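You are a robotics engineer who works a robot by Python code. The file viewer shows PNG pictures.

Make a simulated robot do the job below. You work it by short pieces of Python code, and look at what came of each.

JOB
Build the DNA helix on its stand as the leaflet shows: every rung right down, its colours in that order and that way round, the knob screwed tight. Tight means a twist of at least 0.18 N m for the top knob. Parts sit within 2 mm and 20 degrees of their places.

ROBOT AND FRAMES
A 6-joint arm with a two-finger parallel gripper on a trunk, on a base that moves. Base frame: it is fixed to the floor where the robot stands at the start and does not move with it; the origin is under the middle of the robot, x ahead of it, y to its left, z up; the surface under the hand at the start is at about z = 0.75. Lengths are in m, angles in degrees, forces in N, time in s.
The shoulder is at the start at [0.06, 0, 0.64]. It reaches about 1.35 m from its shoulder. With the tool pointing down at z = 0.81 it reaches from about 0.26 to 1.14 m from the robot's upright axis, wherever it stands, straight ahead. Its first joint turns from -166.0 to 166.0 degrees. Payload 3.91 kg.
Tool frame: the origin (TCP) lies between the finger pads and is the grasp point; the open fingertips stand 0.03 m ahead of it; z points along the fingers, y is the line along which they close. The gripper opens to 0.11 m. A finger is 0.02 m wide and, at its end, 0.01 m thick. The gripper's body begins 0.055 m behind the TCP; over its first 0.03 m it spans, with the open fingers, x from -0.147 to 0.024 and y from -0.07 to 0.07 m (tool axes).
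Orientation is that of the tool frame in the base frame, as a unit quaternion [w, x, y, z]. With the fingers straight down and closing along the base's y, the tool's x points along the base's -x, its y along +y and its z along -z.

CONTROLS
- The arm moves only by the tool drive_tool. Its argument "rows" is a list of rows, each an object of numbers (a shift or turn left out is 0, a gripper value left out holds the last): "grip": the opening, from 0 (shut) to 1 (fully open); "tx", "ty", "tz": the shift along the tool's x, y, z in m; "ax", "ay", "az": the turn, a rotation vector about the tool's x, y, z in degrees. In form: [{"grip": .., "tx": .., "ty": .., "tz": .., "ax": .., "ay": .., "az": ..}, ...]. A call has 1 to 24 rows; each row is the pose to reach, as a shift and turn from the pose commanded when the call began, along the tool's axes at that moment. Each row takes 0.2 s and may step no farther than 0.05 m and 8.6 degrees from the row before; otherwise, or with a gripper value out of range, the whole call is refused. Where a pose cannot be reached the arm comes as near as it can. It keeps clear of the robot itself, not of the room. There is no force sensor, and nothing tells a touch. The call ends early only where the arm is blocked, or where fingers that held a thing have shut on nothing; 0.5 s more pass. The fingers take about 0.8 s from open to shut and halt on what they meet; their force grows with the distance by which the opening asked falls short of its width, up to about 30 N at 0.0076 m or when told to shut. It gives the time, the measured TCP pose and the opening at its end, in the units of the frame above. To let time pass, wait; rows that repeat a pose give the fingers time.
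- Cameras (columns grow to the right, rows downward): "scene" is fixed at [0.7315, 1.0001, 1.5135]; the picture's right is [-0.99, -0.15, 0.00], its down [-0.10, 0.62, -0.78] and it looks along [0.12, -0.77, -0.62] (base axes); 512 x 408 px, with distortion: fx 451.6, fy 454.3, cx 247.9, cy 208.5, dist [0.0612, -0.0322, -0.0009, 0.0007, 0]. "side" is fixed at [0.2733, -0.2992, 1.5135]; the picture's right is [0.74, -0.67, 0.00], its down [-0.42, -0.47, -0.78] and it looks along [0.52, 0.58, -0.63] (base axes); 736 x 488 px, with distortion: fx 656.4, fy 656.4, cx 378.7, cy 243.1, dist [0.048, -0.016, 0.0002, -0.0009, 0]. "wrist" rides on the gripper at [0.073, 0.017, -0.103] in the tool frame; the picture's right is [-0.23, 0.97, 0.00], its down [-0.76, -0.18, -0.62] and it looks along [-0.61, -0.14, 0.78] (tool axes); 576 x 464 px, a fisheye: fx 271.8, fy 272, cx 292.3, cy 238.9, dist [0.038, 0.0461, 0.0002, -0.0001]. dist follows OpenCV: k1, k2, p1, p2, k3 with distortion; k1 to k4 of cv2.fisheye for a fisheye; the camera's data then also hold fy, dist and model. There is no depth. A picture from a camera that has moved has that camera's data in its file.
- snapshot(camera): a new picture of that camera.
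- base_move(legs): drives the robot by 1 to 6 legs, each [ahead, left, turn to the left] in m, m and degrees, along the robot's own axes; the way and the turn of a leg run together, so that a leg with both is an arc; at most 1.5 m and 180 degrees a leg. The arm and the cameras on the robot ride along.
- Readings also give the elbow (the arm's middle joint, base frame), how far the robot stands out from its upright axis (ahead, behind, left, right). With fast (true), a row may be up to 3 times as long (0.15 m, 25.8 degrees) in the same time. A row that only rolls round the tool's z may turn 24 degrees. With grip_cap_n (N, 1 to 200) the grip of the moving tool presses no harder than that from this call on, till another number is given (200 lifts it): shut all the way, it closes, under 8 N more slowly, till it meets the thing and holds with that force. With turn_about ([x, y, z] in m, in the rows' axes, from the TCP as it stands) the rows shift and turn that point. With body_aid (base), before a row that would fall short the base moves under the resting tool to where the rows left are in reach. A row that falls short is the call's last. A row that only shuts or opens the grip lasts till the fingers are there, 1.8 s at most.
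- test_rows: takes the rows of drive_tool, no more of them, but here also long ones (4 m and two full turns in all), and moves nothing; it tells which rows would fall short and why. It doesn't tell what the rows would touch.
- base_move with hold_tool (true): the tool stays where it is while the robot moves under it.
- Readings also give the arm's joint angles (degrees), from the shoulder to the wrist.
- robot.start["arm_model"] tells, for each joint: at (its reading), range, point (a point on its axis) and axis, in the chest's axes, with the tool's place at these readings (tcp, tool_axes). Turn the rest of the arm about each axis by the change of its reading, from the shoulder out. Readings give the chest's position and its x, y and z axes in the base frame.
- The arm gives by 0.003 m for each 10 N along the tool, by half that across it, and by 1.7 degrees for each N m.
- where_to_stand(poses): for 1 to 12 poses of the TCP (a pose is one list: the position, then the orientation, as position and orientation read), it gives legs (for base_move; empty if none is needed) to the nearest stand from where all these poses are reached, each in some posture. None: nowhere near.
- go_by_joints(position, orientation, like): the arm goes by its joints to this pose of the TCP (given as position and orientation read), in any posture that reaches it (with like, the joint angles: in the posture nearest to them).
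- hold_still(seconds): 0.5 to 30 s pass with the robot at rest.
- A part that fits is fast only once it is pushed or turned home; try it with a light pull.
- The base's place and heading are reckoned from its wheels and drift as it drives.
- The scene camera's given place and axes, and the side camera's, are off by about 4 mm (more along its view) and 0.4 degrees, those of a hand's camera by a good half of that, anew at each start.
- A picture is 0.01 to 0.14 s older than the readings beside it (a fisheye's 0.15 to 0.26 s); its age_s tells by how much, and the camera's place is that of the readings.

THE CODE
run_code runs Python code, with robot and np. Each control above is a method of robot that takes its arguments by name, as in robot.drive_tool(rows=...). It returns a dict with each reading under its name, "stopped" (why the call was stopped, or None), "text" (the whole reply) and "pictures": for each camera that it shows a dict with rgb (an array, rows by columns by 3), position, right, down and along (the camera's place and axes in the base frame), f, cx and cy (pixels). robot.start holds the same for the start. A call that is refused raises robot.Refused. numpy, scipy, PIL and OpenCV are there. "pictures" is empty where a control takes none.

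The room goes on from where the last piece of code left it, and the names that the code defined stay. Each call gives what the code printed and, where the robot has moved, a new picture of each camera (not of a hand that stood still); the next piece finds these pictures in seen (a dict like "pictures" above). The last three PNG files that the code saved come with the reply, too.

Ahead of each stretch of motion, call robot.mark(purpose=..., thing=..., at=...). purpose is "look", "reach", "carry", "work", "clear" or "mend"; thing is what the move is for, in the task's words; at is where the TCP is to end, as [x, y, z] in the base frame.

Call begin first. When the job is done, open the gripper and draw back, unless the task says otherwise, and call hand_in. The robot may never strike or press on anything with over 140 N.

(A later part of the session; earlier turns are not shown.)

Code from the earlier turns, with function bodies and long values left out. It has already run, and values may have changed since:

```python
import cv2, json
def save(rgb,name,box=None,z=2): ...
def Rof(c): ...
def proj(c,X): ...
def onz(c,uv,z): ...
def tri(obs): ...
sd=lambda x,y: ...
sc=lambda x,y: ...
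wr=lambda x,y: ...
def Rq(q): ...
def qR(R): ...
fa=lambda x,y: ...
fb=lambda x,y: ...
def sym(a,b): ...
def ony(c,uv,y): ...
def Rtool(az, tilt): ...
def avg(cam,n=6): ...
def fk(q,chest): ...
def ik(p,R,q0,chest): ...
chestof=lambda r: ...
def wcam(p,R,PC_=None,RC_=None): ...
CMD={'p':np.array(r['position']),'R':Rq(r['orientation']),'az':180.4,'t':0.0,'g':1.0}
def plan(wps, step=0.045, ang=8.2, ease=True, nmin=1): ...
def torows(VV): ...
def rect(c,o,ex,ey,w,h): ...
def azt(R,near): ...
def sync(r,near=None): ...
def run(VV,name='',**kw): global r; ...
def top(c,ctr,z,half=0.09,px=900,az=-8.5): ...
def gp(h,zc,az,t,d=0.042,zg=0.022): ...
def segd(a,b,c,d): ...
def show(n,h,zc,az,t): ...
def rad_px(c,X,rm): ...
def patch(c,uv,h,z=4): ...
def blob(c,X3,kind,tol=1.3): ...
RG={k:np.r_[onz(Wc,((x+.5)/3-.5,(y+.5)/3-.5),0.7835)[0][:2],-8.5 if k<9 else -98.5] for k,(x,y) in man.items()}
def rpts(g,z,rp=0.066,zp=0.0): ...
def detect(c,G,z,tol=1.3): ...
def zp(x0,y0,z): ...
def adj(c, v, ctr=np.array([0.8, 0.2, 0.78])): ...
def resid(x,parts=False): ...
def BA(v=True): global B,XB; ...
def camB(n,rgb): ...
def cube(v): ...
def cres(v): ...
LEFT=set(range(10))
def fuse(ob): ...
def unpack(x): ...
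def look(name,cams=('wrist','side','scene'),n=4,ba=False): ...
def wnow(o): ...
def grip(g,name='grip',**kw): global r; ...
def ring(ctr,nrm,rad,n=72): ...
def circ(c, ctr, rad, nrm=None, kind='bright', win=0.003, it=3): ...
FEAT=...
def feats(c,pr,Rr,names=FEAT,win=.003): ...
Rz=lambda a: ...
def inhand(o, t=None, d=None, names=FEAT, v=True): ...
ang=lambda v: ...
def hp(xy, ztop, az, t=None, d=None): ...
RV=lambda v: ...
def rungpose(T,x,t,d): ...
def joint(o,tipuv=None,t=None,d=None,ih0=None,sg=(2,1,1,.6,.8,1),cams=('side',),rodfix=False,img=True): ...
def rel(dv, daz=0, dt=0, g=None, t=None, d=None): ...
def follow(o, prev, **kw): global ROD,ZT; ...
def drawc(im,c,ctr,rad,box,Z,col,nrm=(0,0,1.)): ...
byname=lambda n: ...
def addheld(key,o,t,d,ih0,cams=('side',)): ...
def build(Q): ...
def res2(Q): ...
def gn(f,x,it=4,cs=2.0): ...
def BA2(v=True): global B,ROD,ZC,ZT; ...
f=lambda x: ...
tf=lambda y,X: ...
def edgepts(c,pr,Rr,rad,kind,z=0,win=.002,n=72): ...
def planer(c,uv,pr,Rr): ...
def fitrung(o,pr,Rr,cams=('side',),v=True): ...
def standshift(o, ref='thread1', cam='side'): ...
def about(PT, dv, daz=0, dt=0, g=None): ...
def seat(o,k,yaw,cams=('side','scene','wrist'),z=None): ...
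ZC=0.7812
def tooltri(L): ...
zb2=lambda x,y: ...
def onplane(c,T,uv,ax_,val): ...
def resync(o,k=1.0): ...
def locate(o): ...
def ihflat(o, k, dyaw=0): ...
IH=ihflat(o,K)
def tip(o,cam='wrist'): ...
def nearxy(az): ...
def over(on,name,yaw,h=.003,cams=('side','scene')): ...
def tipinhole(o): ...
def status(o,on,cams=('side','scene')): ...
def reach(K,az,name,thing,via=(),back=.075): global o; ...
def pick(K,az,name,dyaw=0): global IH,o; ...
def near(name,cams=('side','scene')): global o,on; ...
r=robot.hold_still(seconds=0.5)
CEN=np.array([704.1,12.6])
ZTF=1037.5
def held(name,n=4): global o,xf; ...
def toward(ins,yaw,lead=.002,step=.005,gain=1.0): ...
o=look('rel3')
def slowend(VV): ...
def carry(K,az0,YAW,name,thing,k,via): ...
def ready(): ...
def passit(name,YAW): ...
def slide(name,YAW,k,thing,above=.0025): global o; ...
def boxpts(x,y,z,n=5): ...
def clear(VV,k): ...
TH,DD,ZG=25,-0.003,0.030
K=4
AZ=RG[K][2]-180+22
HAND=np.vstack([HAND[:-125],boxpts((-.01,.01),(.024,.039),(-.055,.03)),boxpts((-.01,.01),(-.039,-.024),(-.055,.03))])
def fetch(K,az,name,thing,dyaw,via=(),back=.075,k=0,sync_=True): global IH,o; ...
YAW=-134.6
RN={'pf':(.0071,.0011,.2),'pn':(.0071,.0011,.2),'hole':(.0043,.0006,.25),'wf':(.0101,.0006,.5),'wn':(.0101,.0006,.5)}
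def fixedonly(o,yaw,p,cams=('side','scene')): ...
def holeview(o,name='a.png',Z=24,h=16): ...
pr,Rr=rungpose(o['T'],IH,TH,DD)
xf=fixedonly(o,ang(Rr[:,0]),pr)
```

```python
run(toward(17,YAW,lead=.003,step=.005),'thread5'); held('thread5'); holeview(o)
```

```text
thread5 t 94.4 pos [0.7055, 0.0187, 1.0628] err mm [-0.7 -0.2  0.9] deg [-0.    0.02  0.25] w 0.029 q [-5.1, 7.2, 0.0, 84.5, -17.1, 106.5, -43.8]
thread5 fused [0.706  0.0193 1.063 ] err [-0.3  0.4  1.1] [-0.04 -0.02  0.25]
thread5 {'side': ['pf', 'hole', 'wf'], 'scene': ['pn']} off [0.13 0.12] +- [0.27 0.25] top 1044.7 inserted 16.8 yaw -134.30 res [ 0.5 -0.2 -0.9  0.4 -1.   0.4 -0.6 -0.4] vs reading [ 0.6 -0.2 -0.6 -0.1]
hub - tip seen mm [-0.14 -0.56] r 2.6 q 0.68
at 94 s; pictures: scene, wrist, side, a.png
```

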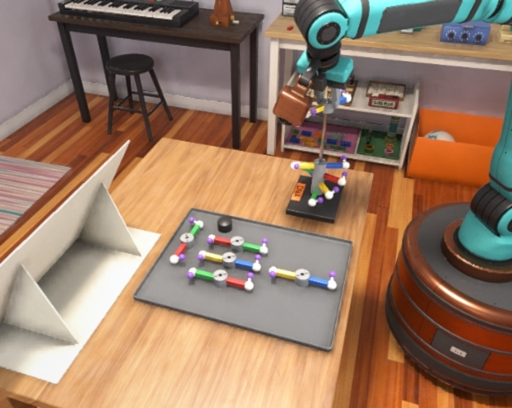

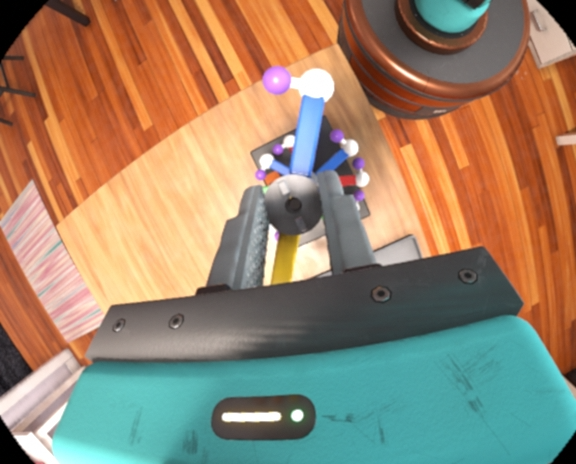

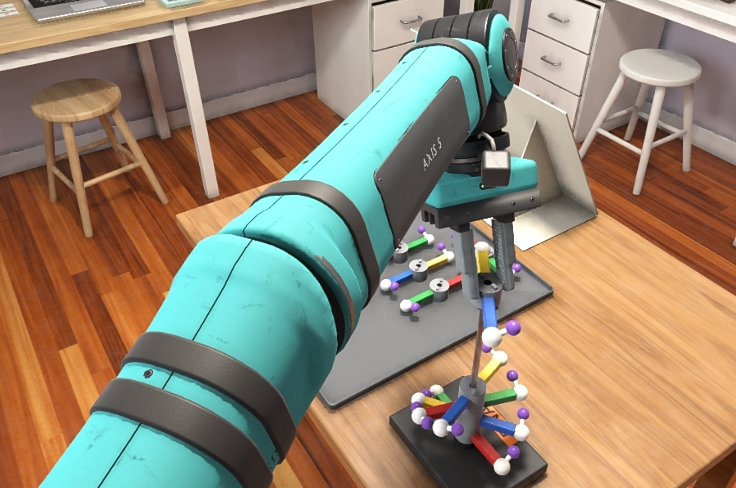

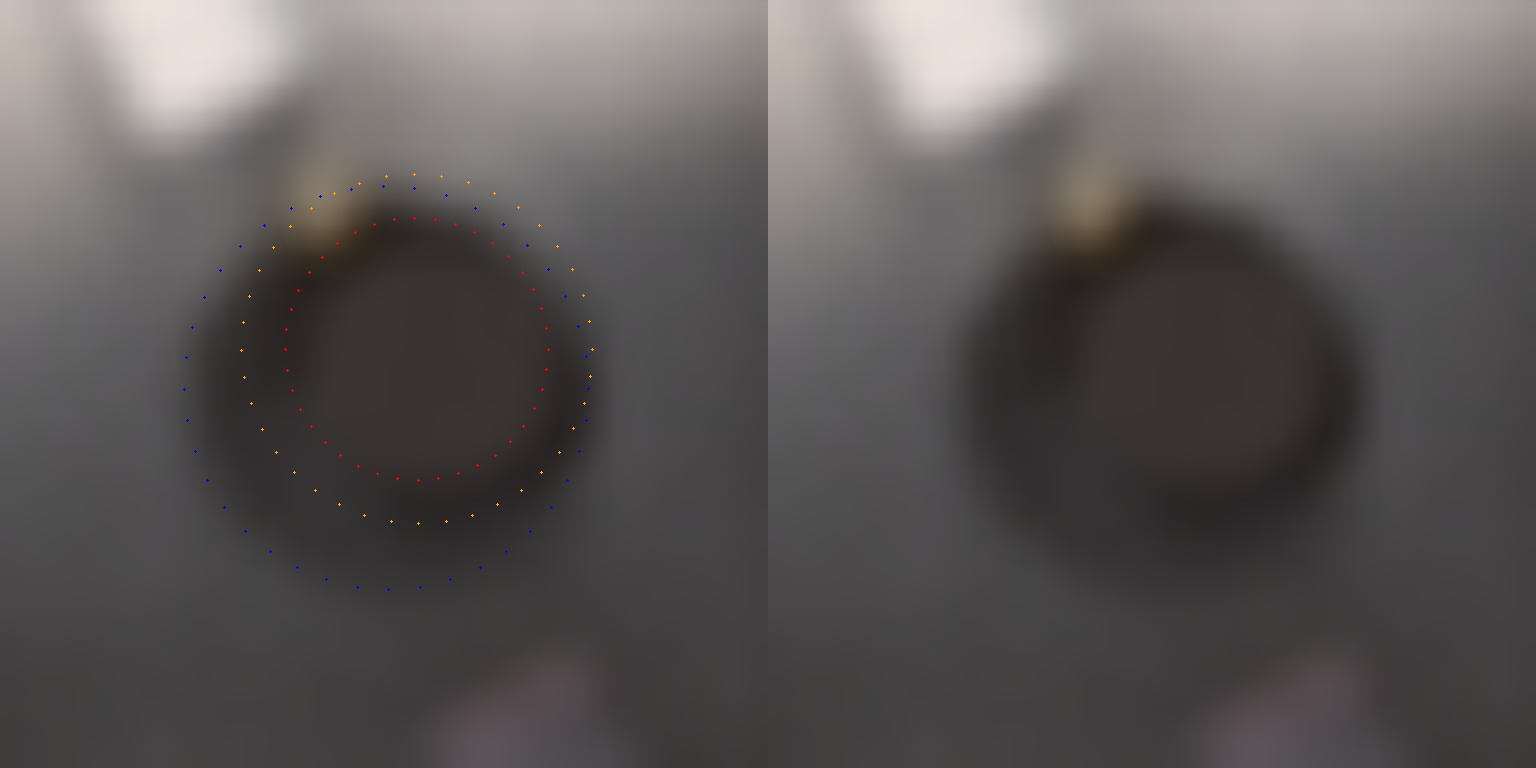

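```python
xf[:2]=CEN+[0,-.3]
passit('5',YAW); x5=slide('5',YAW,5,"rung 5 (blue-yellow)",above=.003)
```

```text
pass5 t 95.5 pos [0.7056, 0.0185, 1.0545] err mm [-0.7 -0.7  1.3] deg [-0.16  0.12  0.12] w 0.029 q [-5.1, 7.3, 0.0, 85.4, -16.9, 105.8, -43.0]
pass5 fused [0.7057 0.0188 1.0543] err [-0.5 -0.4  1.1] [-0.16  0.05  0.1 ]
pass5 {'side': ['pf', 'wf'], 'scene': ['pf', 'pn']} off [0.07 0.79] +- [0.28 0.28] top 1034.5 inserted 27.0 yaw -134.59 res [-0.2  0.1 -0.5  1.  -2.9 -3.3 -0.  -0.4] vs reading [ 0.9  1.  -2.1  0.1]
slide5 t 98.4 pos [0.7057, 0.0175, 0.9238] err mm [-0.5 -0.9  0.9] deg [-0.02 -0.09  0.1 ] w 0.029 q [-5.0, 8.2, 0.0, 97.8, -16.2, 92.8, -39.3]
slide5 fused [0.7055 0.0182 0.9236] err [-0.7 -0.2  0.7] [-0.02 -0.09  0.09]
slide5 {'side': ['pf', 'wf'], 'scene': ['pn']} off [-0.03 -0.77] +- [0.3  0.28] top 905.3 inserted 156.2 yaw -134.77 res [ 0.5 -0.3 -1.6  0.8  0.   0. ] vs reading [ 1.   0.  -0.6 -0.1]
grip 0.0486 None
rel5 fused [0.706  0.0173 0.9227] err [-0.2 -1.1 -0.2] [ 0.02 -0.06  0.1 ]
rung 5 {'side': ['pf', 'pn'], 'scene': ['pn']} xy [703.7  12.8] top 901.2 +-0.4 less k*24: 781.2 yaw -134.9 rms 0.5
at 99 s; pictures: scene, wrist, side, a.png, b.png
```

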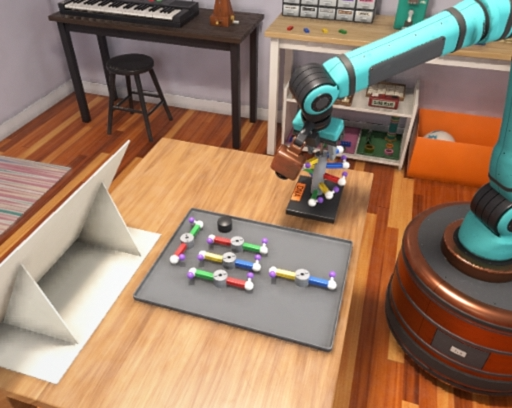

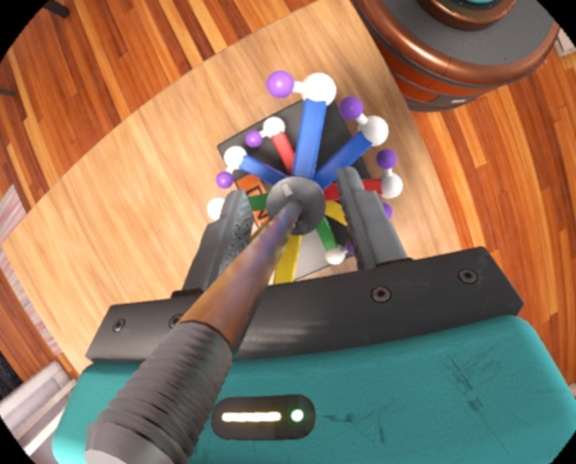

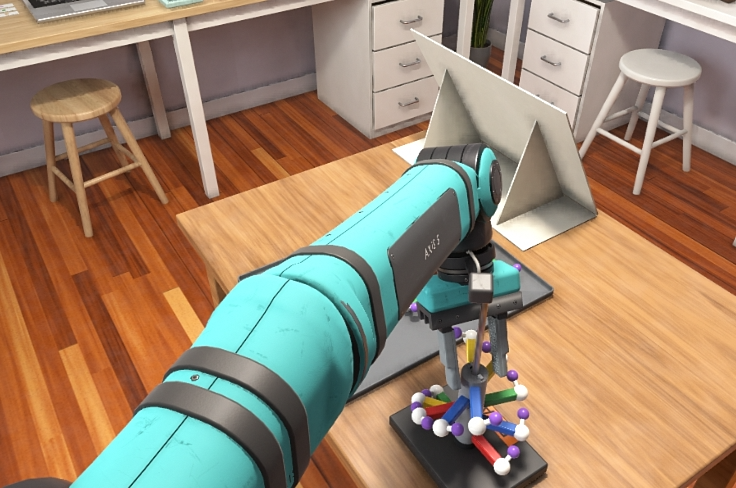

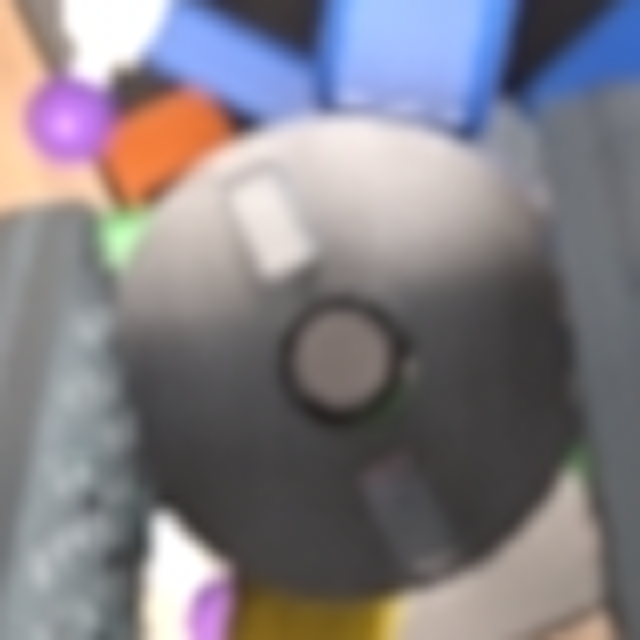

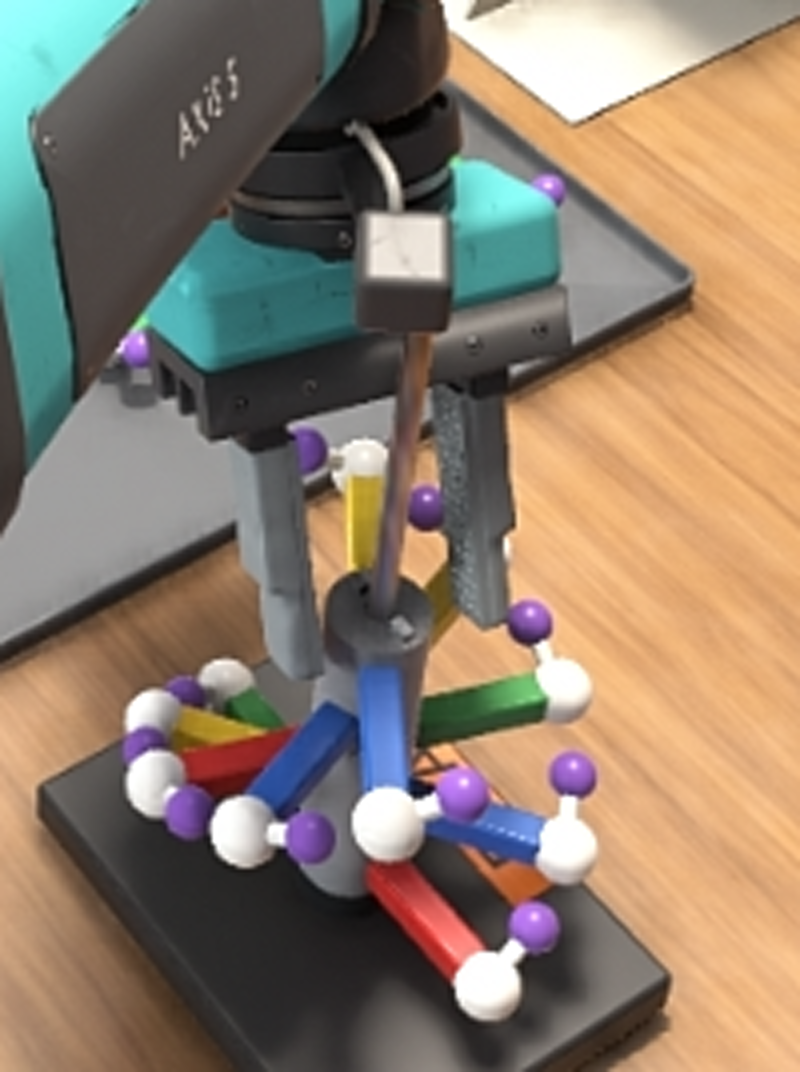

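```python
TH,DD,ZG=25,0.0,0.030; K=9; AZ=RG[K][2]
fetch(K,AZ,'6',"rung 6 (red-green)",0,via=[([0.80,0.17,0.99],-108,25),([0.975,0.28,0.89],-102,25)],back=.06,k=5)
save(o['wrist']['rgb'],'a.png',(180,40,420,290),3)
```

```text
14 rows
clearance forearm-rod, hand-rod, hand-helix, easel [0.069 0.011 0.047 0.031] j5 max 113 j6 -50.0 -39.0
down6 t 102.2 pos [1.002, 0.2615, 0.7937] err mm [-2.3  0.6  0.2] deg [ 0.04  0.06 -0.08] w 0.0486 q [-10.4, 50.2, 0.0, 44.2, -18.3, 102.3, -47.7]
grip 0.0309 None
grip6 fused [1.0024 0.2621 0.7947] err [-1.9  1.3  1.2] [-0.07 -0.11  0.05]
locate 3 [ 0.82  1.08 -0.96 -0.01 -0.05  0.02] rms 0.53
hub(289.1,190.7|0.9) hole(289.2,190.5|1.0) pf(226.9,82.6|1.0) wf(265.9,74.0|0.7) ih [ 1.91  0.3  -1.26 -0.18  0.04 -0.1 ] rms 1.4
at 103 s; pictures: scene, wrist, side, a.png
```

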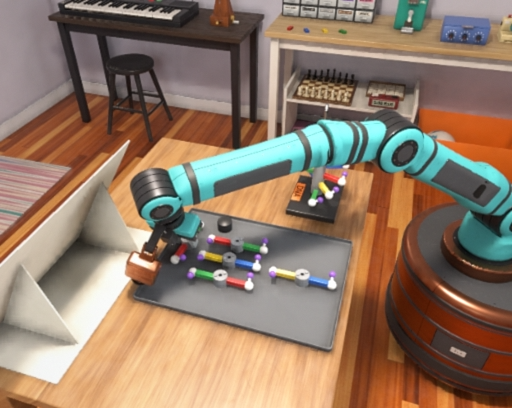

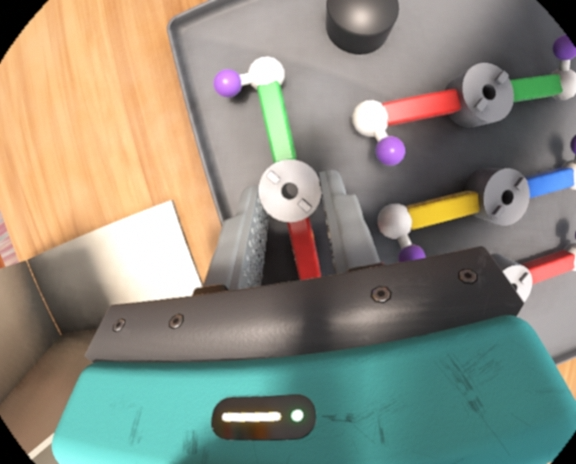

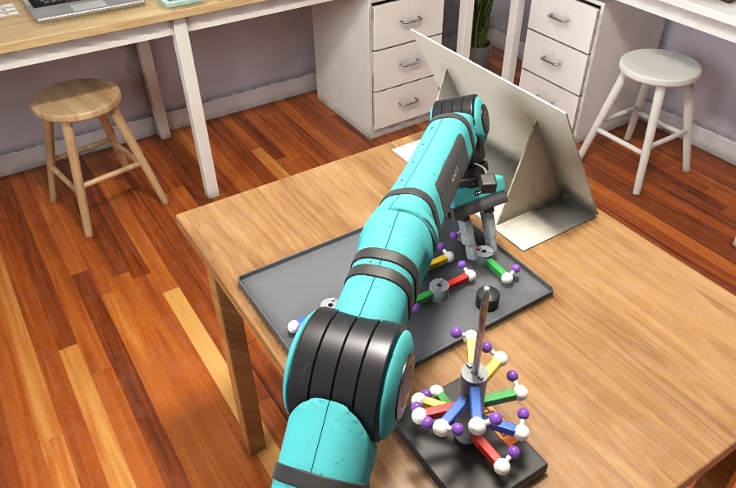

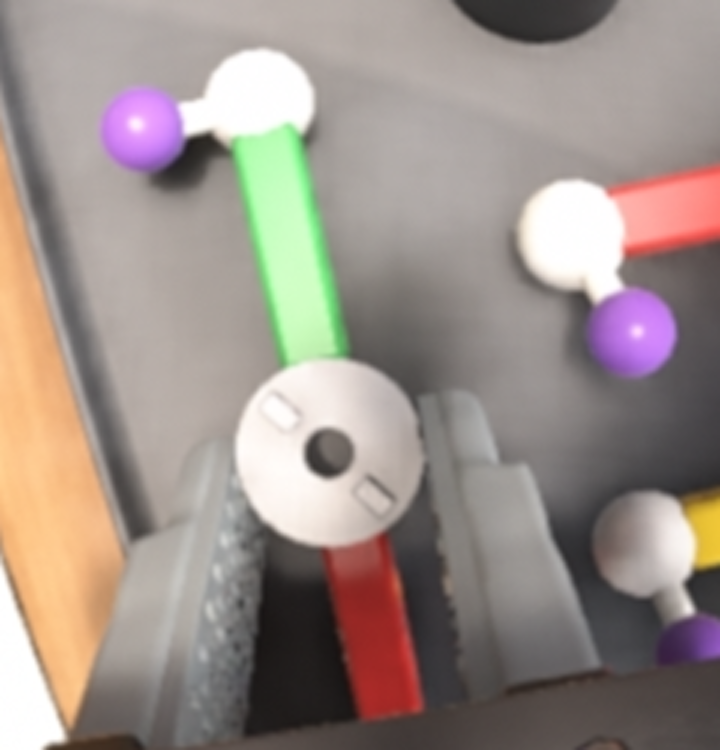

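```python
def carry(K,az0,YAW,name,thing,k,via):
    A=YAW-IH[5]; xy=CEN*1e-3-(Rz(A)@np.r_[IH[:2],0])[:2]*1e-3; z=(ZTF+24-IH[2])*1e-3
    robot.mark(purpose="carry",thing=thing,at=list(hp(xy,ZC+.024*k,A)[0]))
    W=[hp(RG[K],B['z']+.05,az0)]+[hp(v[:2],v[2],az0+(A-az0)*v[3]) for v in via]+[hp(xy+[0,.012],z+.014,A),hp(xy,z+.007,A)]
    VV=slowend(plan(W)); print(len(VV),'rows'); m=clear(VV,k-1); assert m[0]>.025 and m[1]>.003 and m[2]>.01 and m[3]>.02
    run(VV,'over'+name); held('over'+name); resync(o,.5)
def thread(name,YAW):
    assert ready()
    run(toward(17,YAW,lead=.003,step=.005),'thread'+name); held('thread'+name); return holeview(o)
YAW=-98.7
carry(K,AZ,YAW,'6',"rung 6 (red-green)",6,[(0.87,0.21,0.94,.5),(0.73,0.11,1.08,1.0)])
hv=thread('6',YAW)
```

```text
15 rows
clearance forearm-rod, hand-rod, hand-helix, easel [0.073 0.026 0.14  0.033] j5 max 110 j6 -56.0 -48.0
over6 t 106.4 pos [0.7056, 0.0267, 1.0869] err mm [-0.4 -0.4  1.9] deg [0.03 0.05 0.2 ] w 0.0309 q [-6.9, 6.3, 0.0, 83.1, -20.4, 105.0, -56.1]
over6 fused [0.7057 0.0272 1.0869] err [-0.3  0.1  1.9] [0.04 0.02 0.25]
over6 {'side': ['pf', 'pn', 'hole', 'wf'], 'scene': ['pn']} off [0.48 0.51] +- [0.29 0.24] top 1070.7 inserted -9.2 yaw -98.32 res [ 0.  -0.4  0.4  0.1 -0.2  0.7 -0.4  0.6 -0.2 -0.1] vs reading [0.7 0.4 0.3 0.1]
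thread6 t 108.3 pos [0.7067, 0.0269, 1.0602] err mm [1.1 0.4 1.5] deg [0.07 0.04 0.04] w 0.0309 q [-6.8, 6.2, 0.0, 86.1, -20.1, 102.5, -54.7]
thread6 fused [0.7069 0.0269 1.0604] err [1.3 0.3 1.7] [0.07 0.04 0.08]
thread6 {'side': ['pf', 'pn', 'hole', 'wf'], 'scene': ['pn']} off [0.45 0.45] +- [0.28 0.23] top 1043.6 inserted 17.9 yaw -98.81 res [ 0.3 -0.3  0.1  0.4 -0.6  0.1 -0.7  0.8 -0.7 -0.4] vs reading [-0.5  0.6 -0.4  0.1]
hub - tip seen mm [0.01 0.09] r 3.1 q 0.88
at 108 s; pictures: scene, wrist, side, a.png
```

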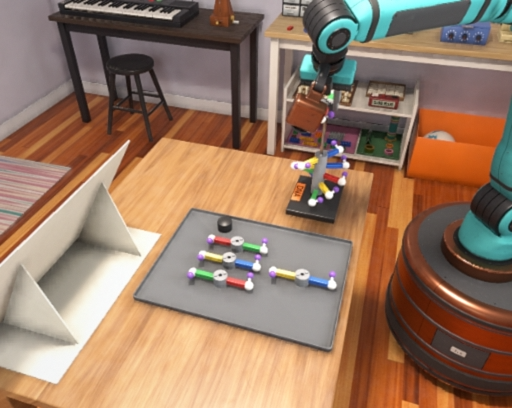

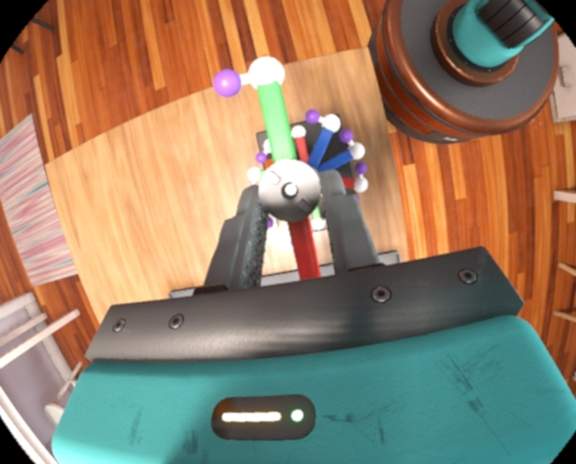

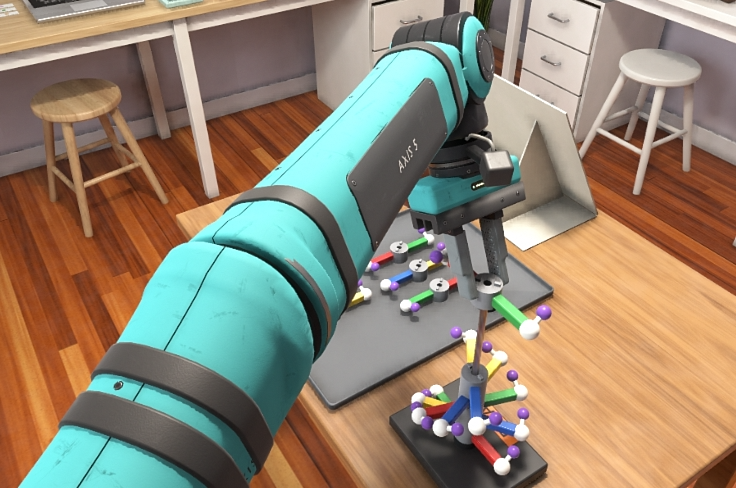

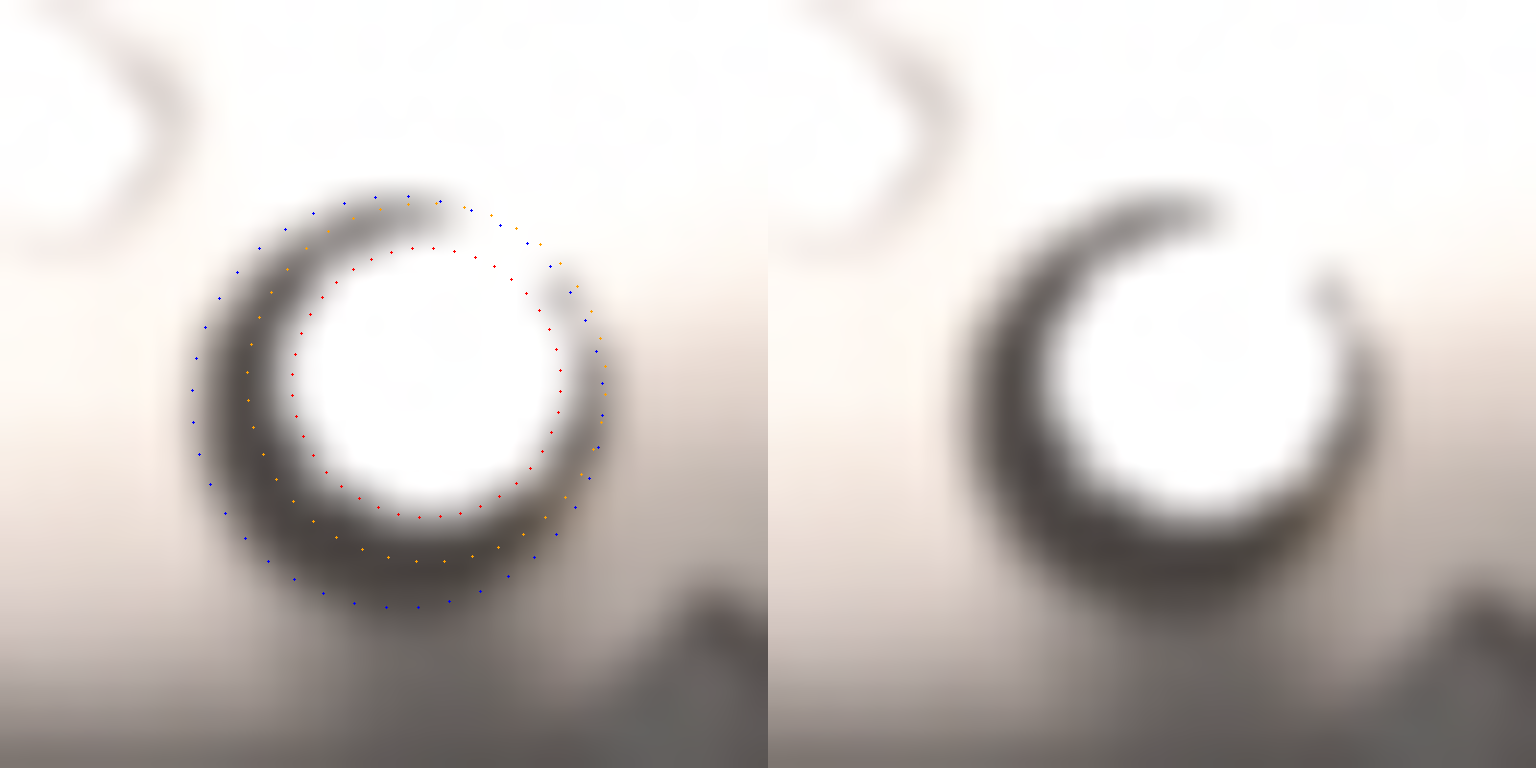

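```python
CEN=np.array([704.3,13.05])
xf[:2]=CEN+[.05,.05]
passit('6',YAW); x6=slide('6',YAW,6,"rung 6 (red-green)")
```

```text
pass6 t 109.1 pos [0.706, 0.0283, 1.0517] err mm [0.5 1.8 0.5] deg [ 0.01  0.1  -0.17] w 0.0309 q [-6.9, 6.2, 0.0, 86.9, -20.1, 101.8, -54.3]
pass6 fused [0.7062 0.0281 1.0521] err [0.7 1.6 0.9] [-0.02  0.1  -0.11]
pass6 {'side': ['pf', 'pn', 'hole'], 'scene': ['pn']} off [0.17 0.27] +- [0.3  0.24] top 1035.9 inserted 25.6 yaw -98.88 res [ 0.1 -0.2 -0.4  0.7 -0.8  0.4 -1.5 -0.7] vs reading [ 0.2 -0.3  0.3  0.1]
slide6 t 111.6 pos [0.7044, 0.027, 0.9437] err mm [-0.9  0.8  0.7] deg [ 0.01  0.1  -0.35] w 0.0309 q [-6.9, 6.8, 0.0, 97.4, -19.6, 91.2, -50.6]
slide6 fused [0.7045 0.0272 0.9442] err [-0.8  0.9  1.2] [ 0.04  0.06 -0.32]
slide6 {'side': ['pf', 'pn', 'hole', 'wf'], 'scene': ['pf', 'pn']} off [-0.58 -0.89] +- [0.28 0.22] top 928.6 inserted 132.9 yaw -99.01 res [-0.1  0.1  0.  -0.2 -0.3  0.5 -0.7  0.7 -3.2  1.1  0.2 -0.4] vs reading [ 1.2 -0.6  0.8 -0. ]
grip 0.0488 None
rel6 fused [0.7044 0.0276 0.944 ] err [-0.9  1.4  1. ] [ 0.02  0.08 -0.32]
rung 6 {'side': ['pf', 'pn'], 'scene': ['pf', 'pn']} xy [703.8  12.3] top 925.0 +-0.3 less k*24: 781.0 yaw -98.9 rms 0.3
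at 112 s; pictures: scene, wrist, side, a.png, b.png
```

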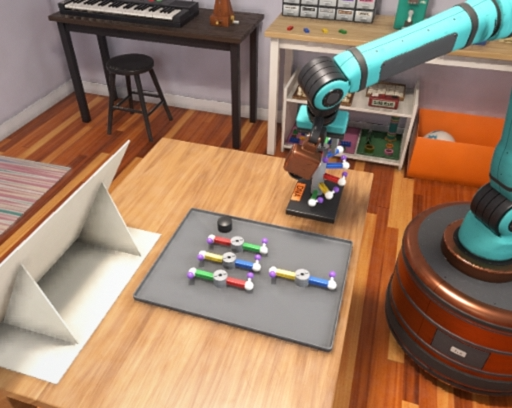

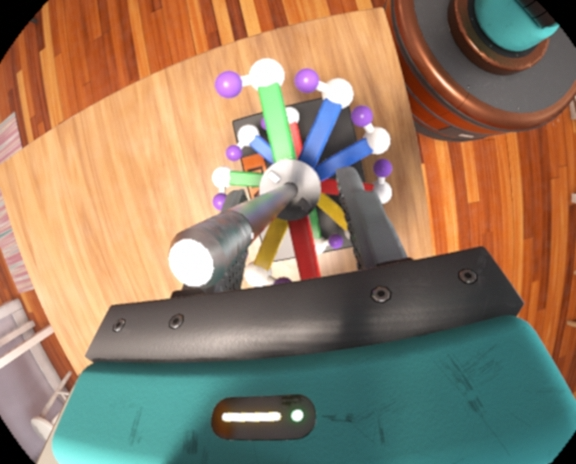

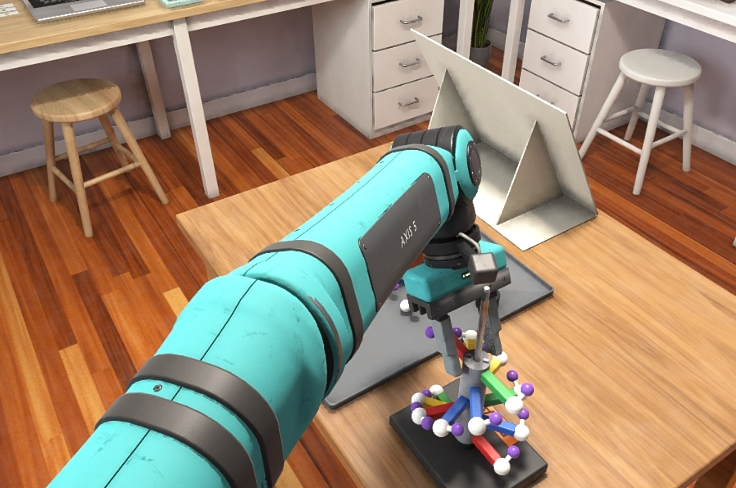

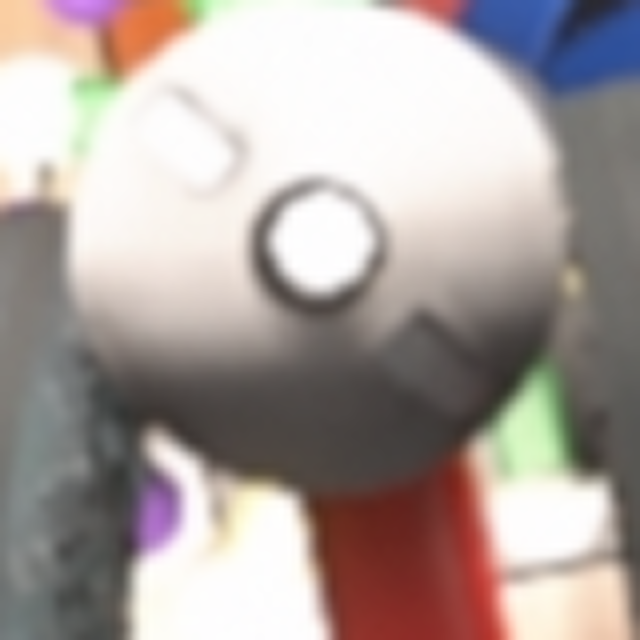

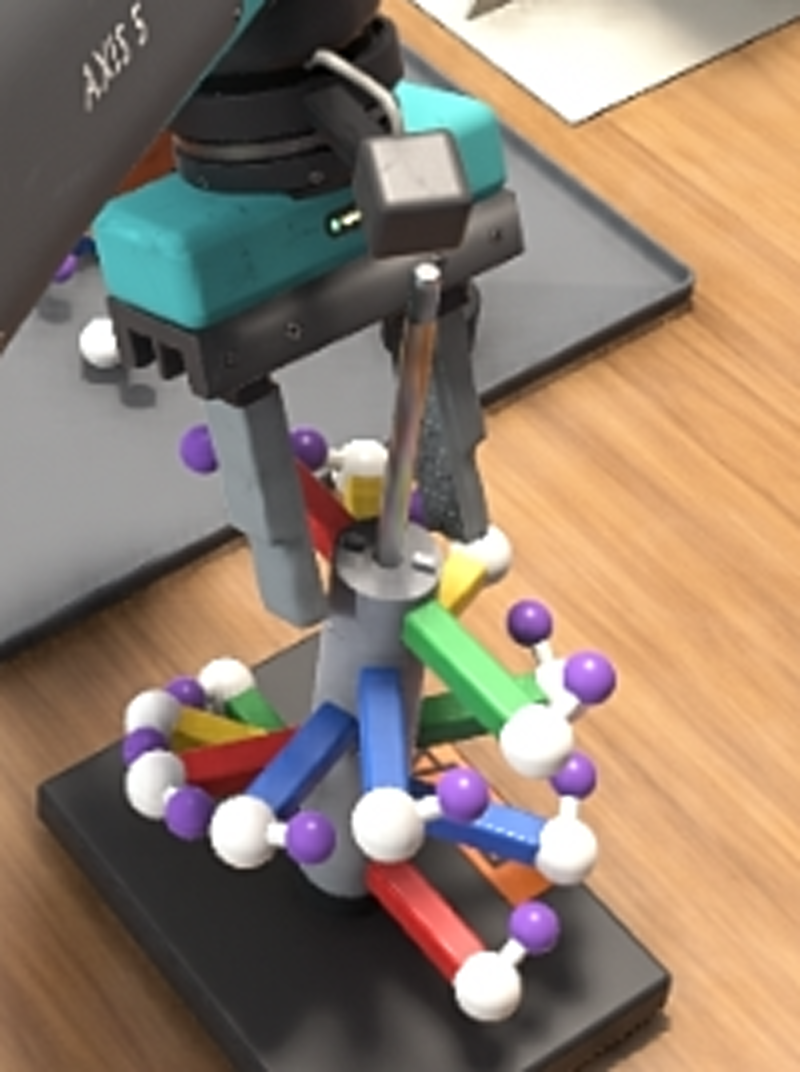

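```python
def gripped(): assert .027<r['gripper_width']<.033 and np.abs(IH[:3]).max()<5
TH,DD,ZG=24,0.0,0.028; K=5; AZ=RG[K][2]
fetch(K,AZ,'7',"rung 7 (red-green)",0,via=[([0.76,0.17,0.98],-66,24),([0.84,0.24,0.875],-18,24)],back=.06,k=6)
gripped(); YAW=-62.8
carry(K,AZ,YAW,'7',"rung 7 (red-green)",7,[(0.80,0.19,0.97,.5),(0.715,0.09,1.08,.95)])
hv=thread('7',YAW)
```

```text
15 rows
clearance forearm-rod, hand-rod, hand-helix, easel [0.092 0.018 0.032 0.197] j5 max 97 j6 -126.0 -51.0
down7 t 115.7 pos [0.8696, 0.2399, 0.7915] err mm [ 0.9  0.3 -0.4] deg [-0.27  0.18 -0.03] w 0.0488 q [-13.4, 22.9, 0.0, 91.6, -21.5, 49.6, -125.5]
grip 0.0309 None
grip7 fused [0.8698 0.2402 0.7918] err [ 1.   0.5 -0. ] [ 0.19  0.38 -0.01]
locate 4 [ 1.14  0.88 -1.76 -0.25  0.1  -0.05] rms 1.02
hub(290.6,200.8|0.9) hole(290.7,200.6|1.0) pf(226.0,89.4|1.0) wf(265.5,79.6|0.6) ih [-2.18  0.08  0.86  0.12 -0.47 -0.09] rms 1.1
13 rows
clearance forearm-rod, hand-rod, hand-helix, easel [0.096 0.023 0.096 0.2  ] j5 max 93 j6 -127.0 -86.0
over7 t 119.2 pos [0.7001, 0.0211, 1.0797] err mm [ 0.1 -0.1 -1.5] deg [0.06 0.06 0.04] w 0.0309 q [-7.9, 0.7, 0.0, 90.1, -23.9, 89.9, -87.8]
over7 fused [0.7007 0.0208 1.0805] err [ 0.7 -0.4 -0.7] [0.07 0.04 0.04]
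over7 {'side': ['pf', 'pn', 'hole'], 'scene': ['pf']} off [ 2.03 -0.7 ] +- [0.31 0.27] top 1067.3 inserted -5.8 yaw -62.45 res [ 0.8 -0.3 -0.2 -0.2 -0.5  0.2  0.8  0.9] vs reading [ 1.3 -0.3 -0.5  0.3]
thread7 t 120.7 pos [0.6993, 0.0209, 1.0593] err mm [ 1.3 -1.   0.9] deg [-0.04  0.02 -0.05] w 0.0309 q [-8.1, 0.5, 0.0, 92.6, -24.0, 88.1, -86.3]
thread7 fused [0.6996 0.0209 1.0591] err [ 1.6 -1.   0.7] [ 0.02  0.03 -0.04]
thread7 {'side': ['pf', 'pn', 'hole'], 'scene': ['pf']} off [-0.31 -0.76] +- [0.32 0.27] top 1045.2 inserted 16.3 yaw -62.86 res [ 1.  -0.2 -0.3 -0.4 -0.9  0.3  0.   0.4] vs reading [ 0.1 -0.4 -1.1  0.3]
hub - tip seen mm [-0.19 -0.3 ] r 3.0 q 1.00
at 121 s; pictures: scene, wrist, side, a.png
```

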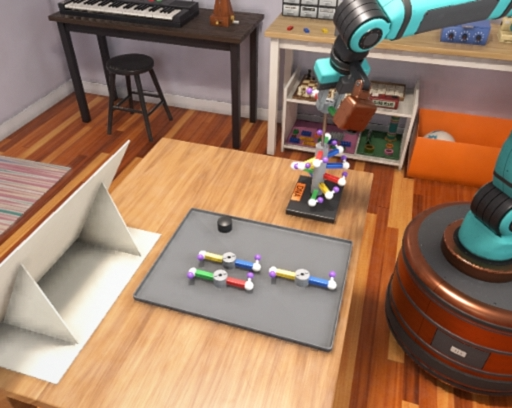

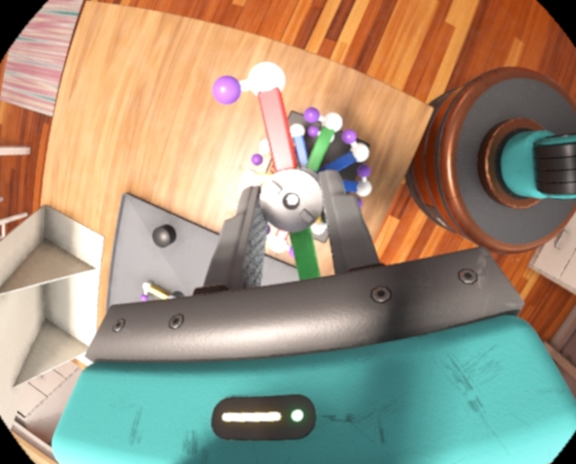

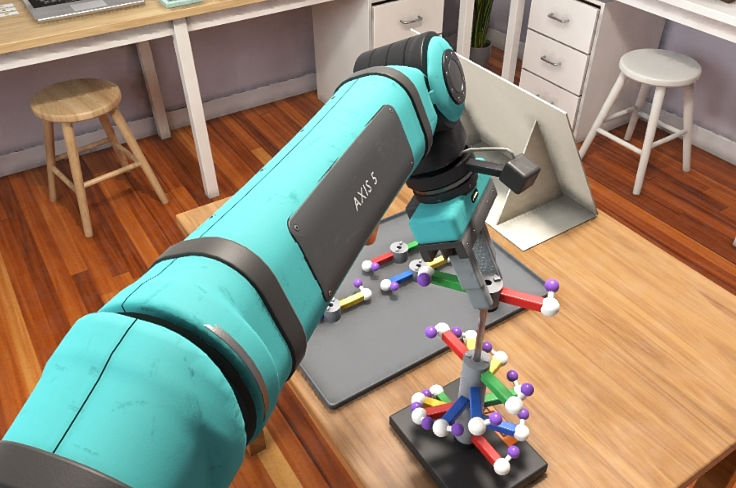

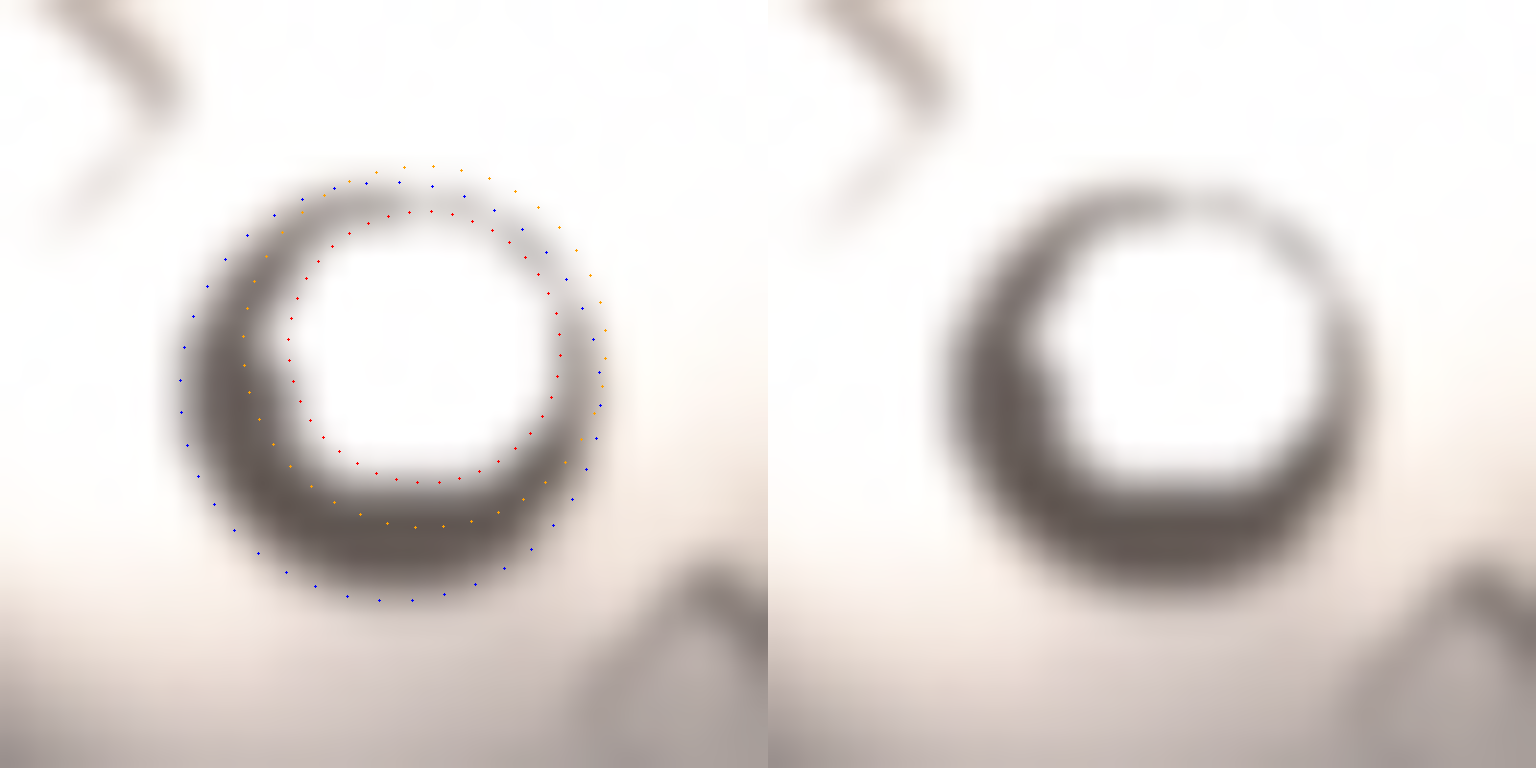

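```python
xf[:2]=CEN+.7*hv[0]+.3*(xf[:2]-CEN)
passit('7',YAW); x7=slide('7',YAW,7,"rung 7 (red-green)")
```

```text
pass7 t 121.8 pos [0.6991, 0.0204, 1.0488] err mm [ 0.8 -2.  -0.4] deg [-0.04  0.02 -0.11] w 0.0309 q [-8.1, 0.5, 0.0, 93.7, -24.0, 87.2, -85.9]
pass7 fused [0.699  0.0209 1.049 ] err [ 0.8 -1.5 -0.1] [-0.02  0.05 -0.15]
pass7 {'side': ['pf', 'pn'], 'scene': ['pf']} off [-0.45 -0.47] +- [0.33 0.28] top 1035.1 inserted 26.4 yaw -62.94 res [-0.3 -0.1  0.6 -0.2  0.4  0.1] vs reading [ 0.6 -0.2 -1.2  0.3]
slide7 t 124.0 pos [0.6991, 0.0216, 0.9671] err mm [ 0.4 -1.2  1.3] deg [-0.11  0.25  0.12] w 0.0309 q [-8.1, 1.0, 0.0, 101.8, -24.5, 79.3, -82.7]
slide7 fused [0.699  0.022  0.9674] err [ 0.4 -0.8  1.6] [-0.12  0.16  0.18]
slide7 {'side': ['pf', 'pn'], 'scene': ['pf', 'pn']} off [-0.11 -0.04] +- [0.29 0.26] top 953.1 inserted 108.4 yaw -62.57 res [ 0.6  0.1 -0.3 -0.7  0.1  1.4  1.7 -1.5] vs reading [ 0.9 -0.8 -1.7  0.2]
grip 0.0489 None
rel7 fused [0.6994 0.0223 0.9665] err [ 0.7 -0.5  0.7] [-0.08  0.1   0.22]
rung 7 {'side': ['pf', 'pn'], 'scene': ['pf']} xy [704.   12.3] top 948.9 +-0.4 less k*24: 780.9 yaw -62.4 rms 0.5
at 125 s; pictures: scene, wrist, side, a.png, b.png
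```

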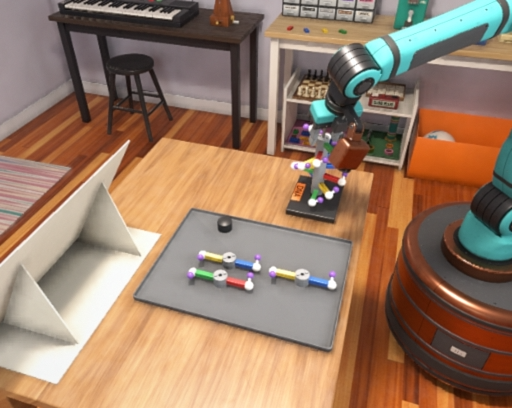

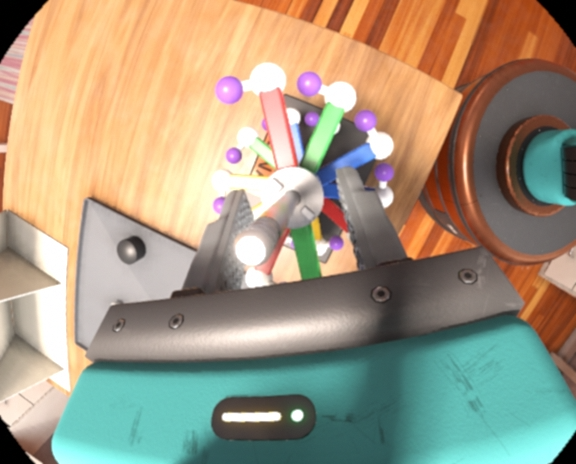

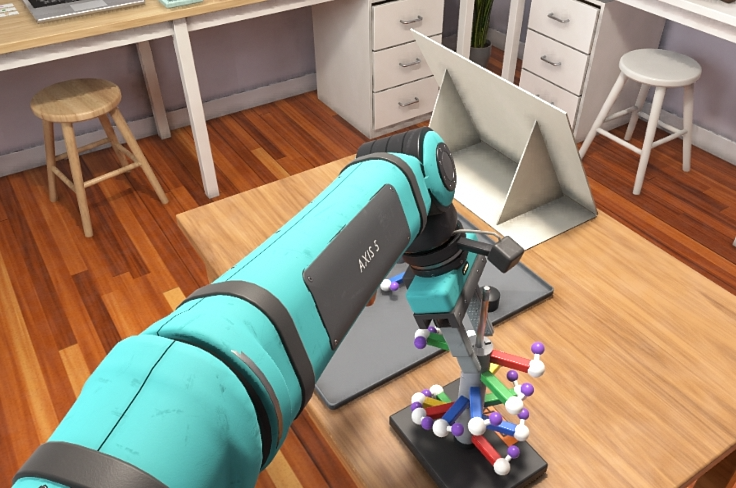

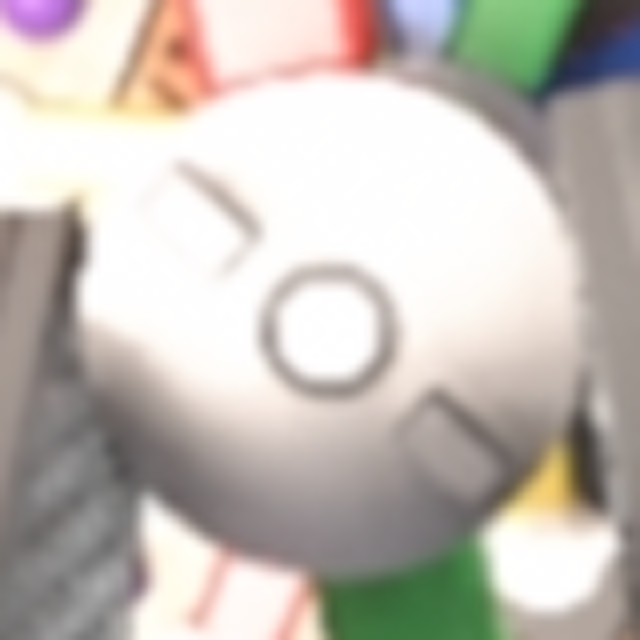

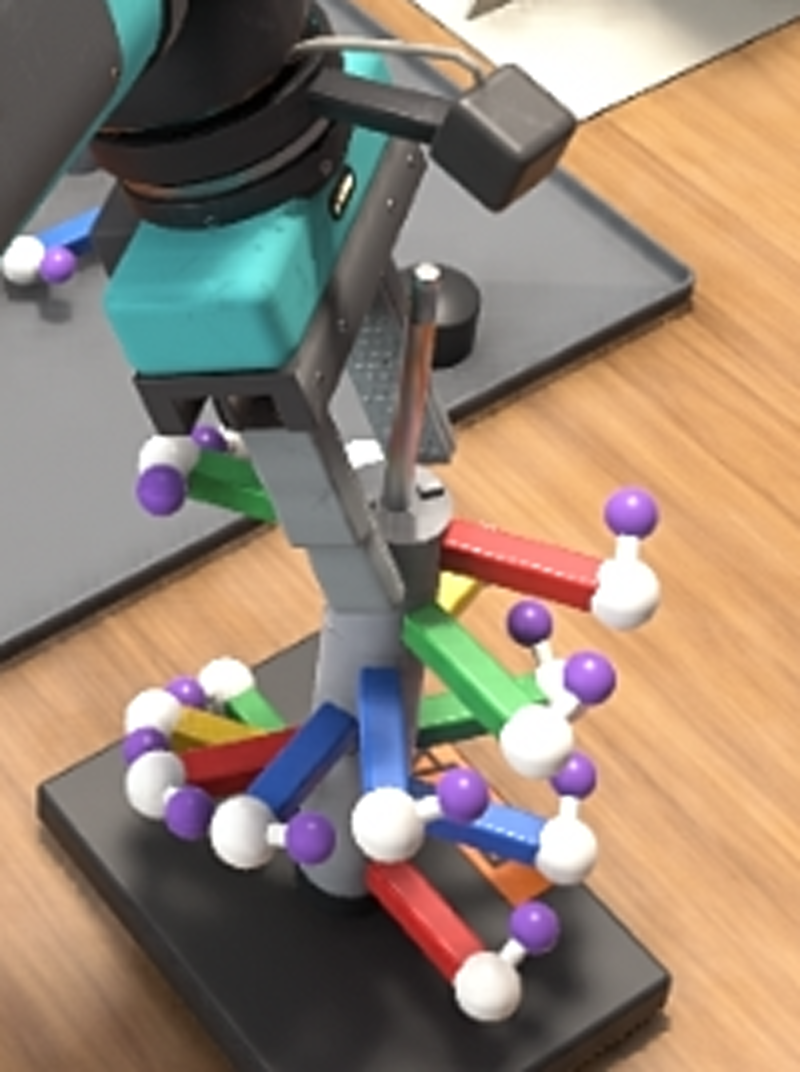

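```python
TH,DD,ZG=25,0.0,0.028; K=2; AZ=RG[K][2]-10
fetch(K,AZ,'8',"rung 8 (blue-yellow)",10,via=[([0.68,0.19,0.995],-42,25)],back=.06,k=7)
gripped(); YAW=-26.5
carry(K,AZ,YAW,'8',"rung 8 (blue-yellow)",8,[(0.71,0.21,0.985,.5),(0.704,0.09,1.08,.95)])
hv=thread('8',YAW)
```

```text
12 rows
clearance forearm-rod, hand-rod, hand-helix, easel [0.114 0.019 0.028 0.364] j5 max 85 j6 -100.0 -82.0
down8 t 127.6 pos [0.7054, 0.3213, 0.7915] err mm [-0.5 -0.2 -0.2] deg [-0.08  0.09 -0.22] w 0.0489 q [-27.0, 17.7, 0.0, 99.6, -28.1, 55.4, -98.8]
grip 0.0304 None
grip8 fused [0.7059 0.3218 0.7905] err [ 0.   0.3 -1.2] [-0.15  0.2  -0.09]
locate 1 [ 0.08 -0.78 -0.17 -0.    0.01 -0.04] rms 0.30
hub(289.6,196.6|0.8) hole(289.7,196.5|1.0) pf(207.8,99.9|1.0) wf(245.0,83.8|0.6) ih [-0.09  0.28  0.39  0.2  -0.17 10.06] rms 1.0
13 rows
clearance forearm-rod, hand-rod, hand-helix, easel [0.19  0.023 0.092 0.365] j5 max 82 j6 -112.0 -100.0
over8 t 131.4 pos [0.6945, 0.0196, 1.0801] err mm [-0.2 -0.2 -1.4] deg [0.08 0.3  0.03] w 0.0304 q [-7.7, -3.5, 0.0, 94.7, -23.0, 78.9, -112.0]
over8 fused [0.6947 0.0194 1.0808] err [ 0.  -0.5 -0.6] [0.06 0.22 0.12]
over8 {'side': ['pf', 'pn', 'wn'], 'scene': ['pf', 'pn']} off [ 1.24 -0.03] +- [0.23 0.23] top 1068.1 inserted -6.6 yaw -26.57 res [-0.  -0.3  0.5  0.1 -0.3  0.1  1.8 -0.  -0.6  0.7] vs reading [ 1.3  0.4  0.3 -0.2]
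thread8 t 133.2 pos [0.6929, 0.0192, 1.0589] err mm [-0.5 -0.6  1. ] deg [ 0.02  0.21 -0.1 ] w 0.0304 q [-7.7, -3.8, 0.0, 97.3, -23.2, 76.7, -111.0]
thread8 fused [0.6937 0.0191 1.0586] err [ 0.2 -0.8  0.7] [ 0.03  0.17 -0.06]
thread8 {'side': ['pf', 'pn', 'wn'], 'scene': ['pf']} off [ 0.14 -0.76] +- [0.3  0.26] top 1045.2 inserted 16.3 yaw -26.60 res [ 0.1 -0.1  0.2 -0.1 -0.1  0.1  0.7  0.5] vs reading [ 1.2 -0.  -0.3 -0.2]
hub - tip seen mm [ 0.15 -0.7 ] r 3.1 q 1.00
at 133 s; pictures: scene, wrist, side, a.png
```

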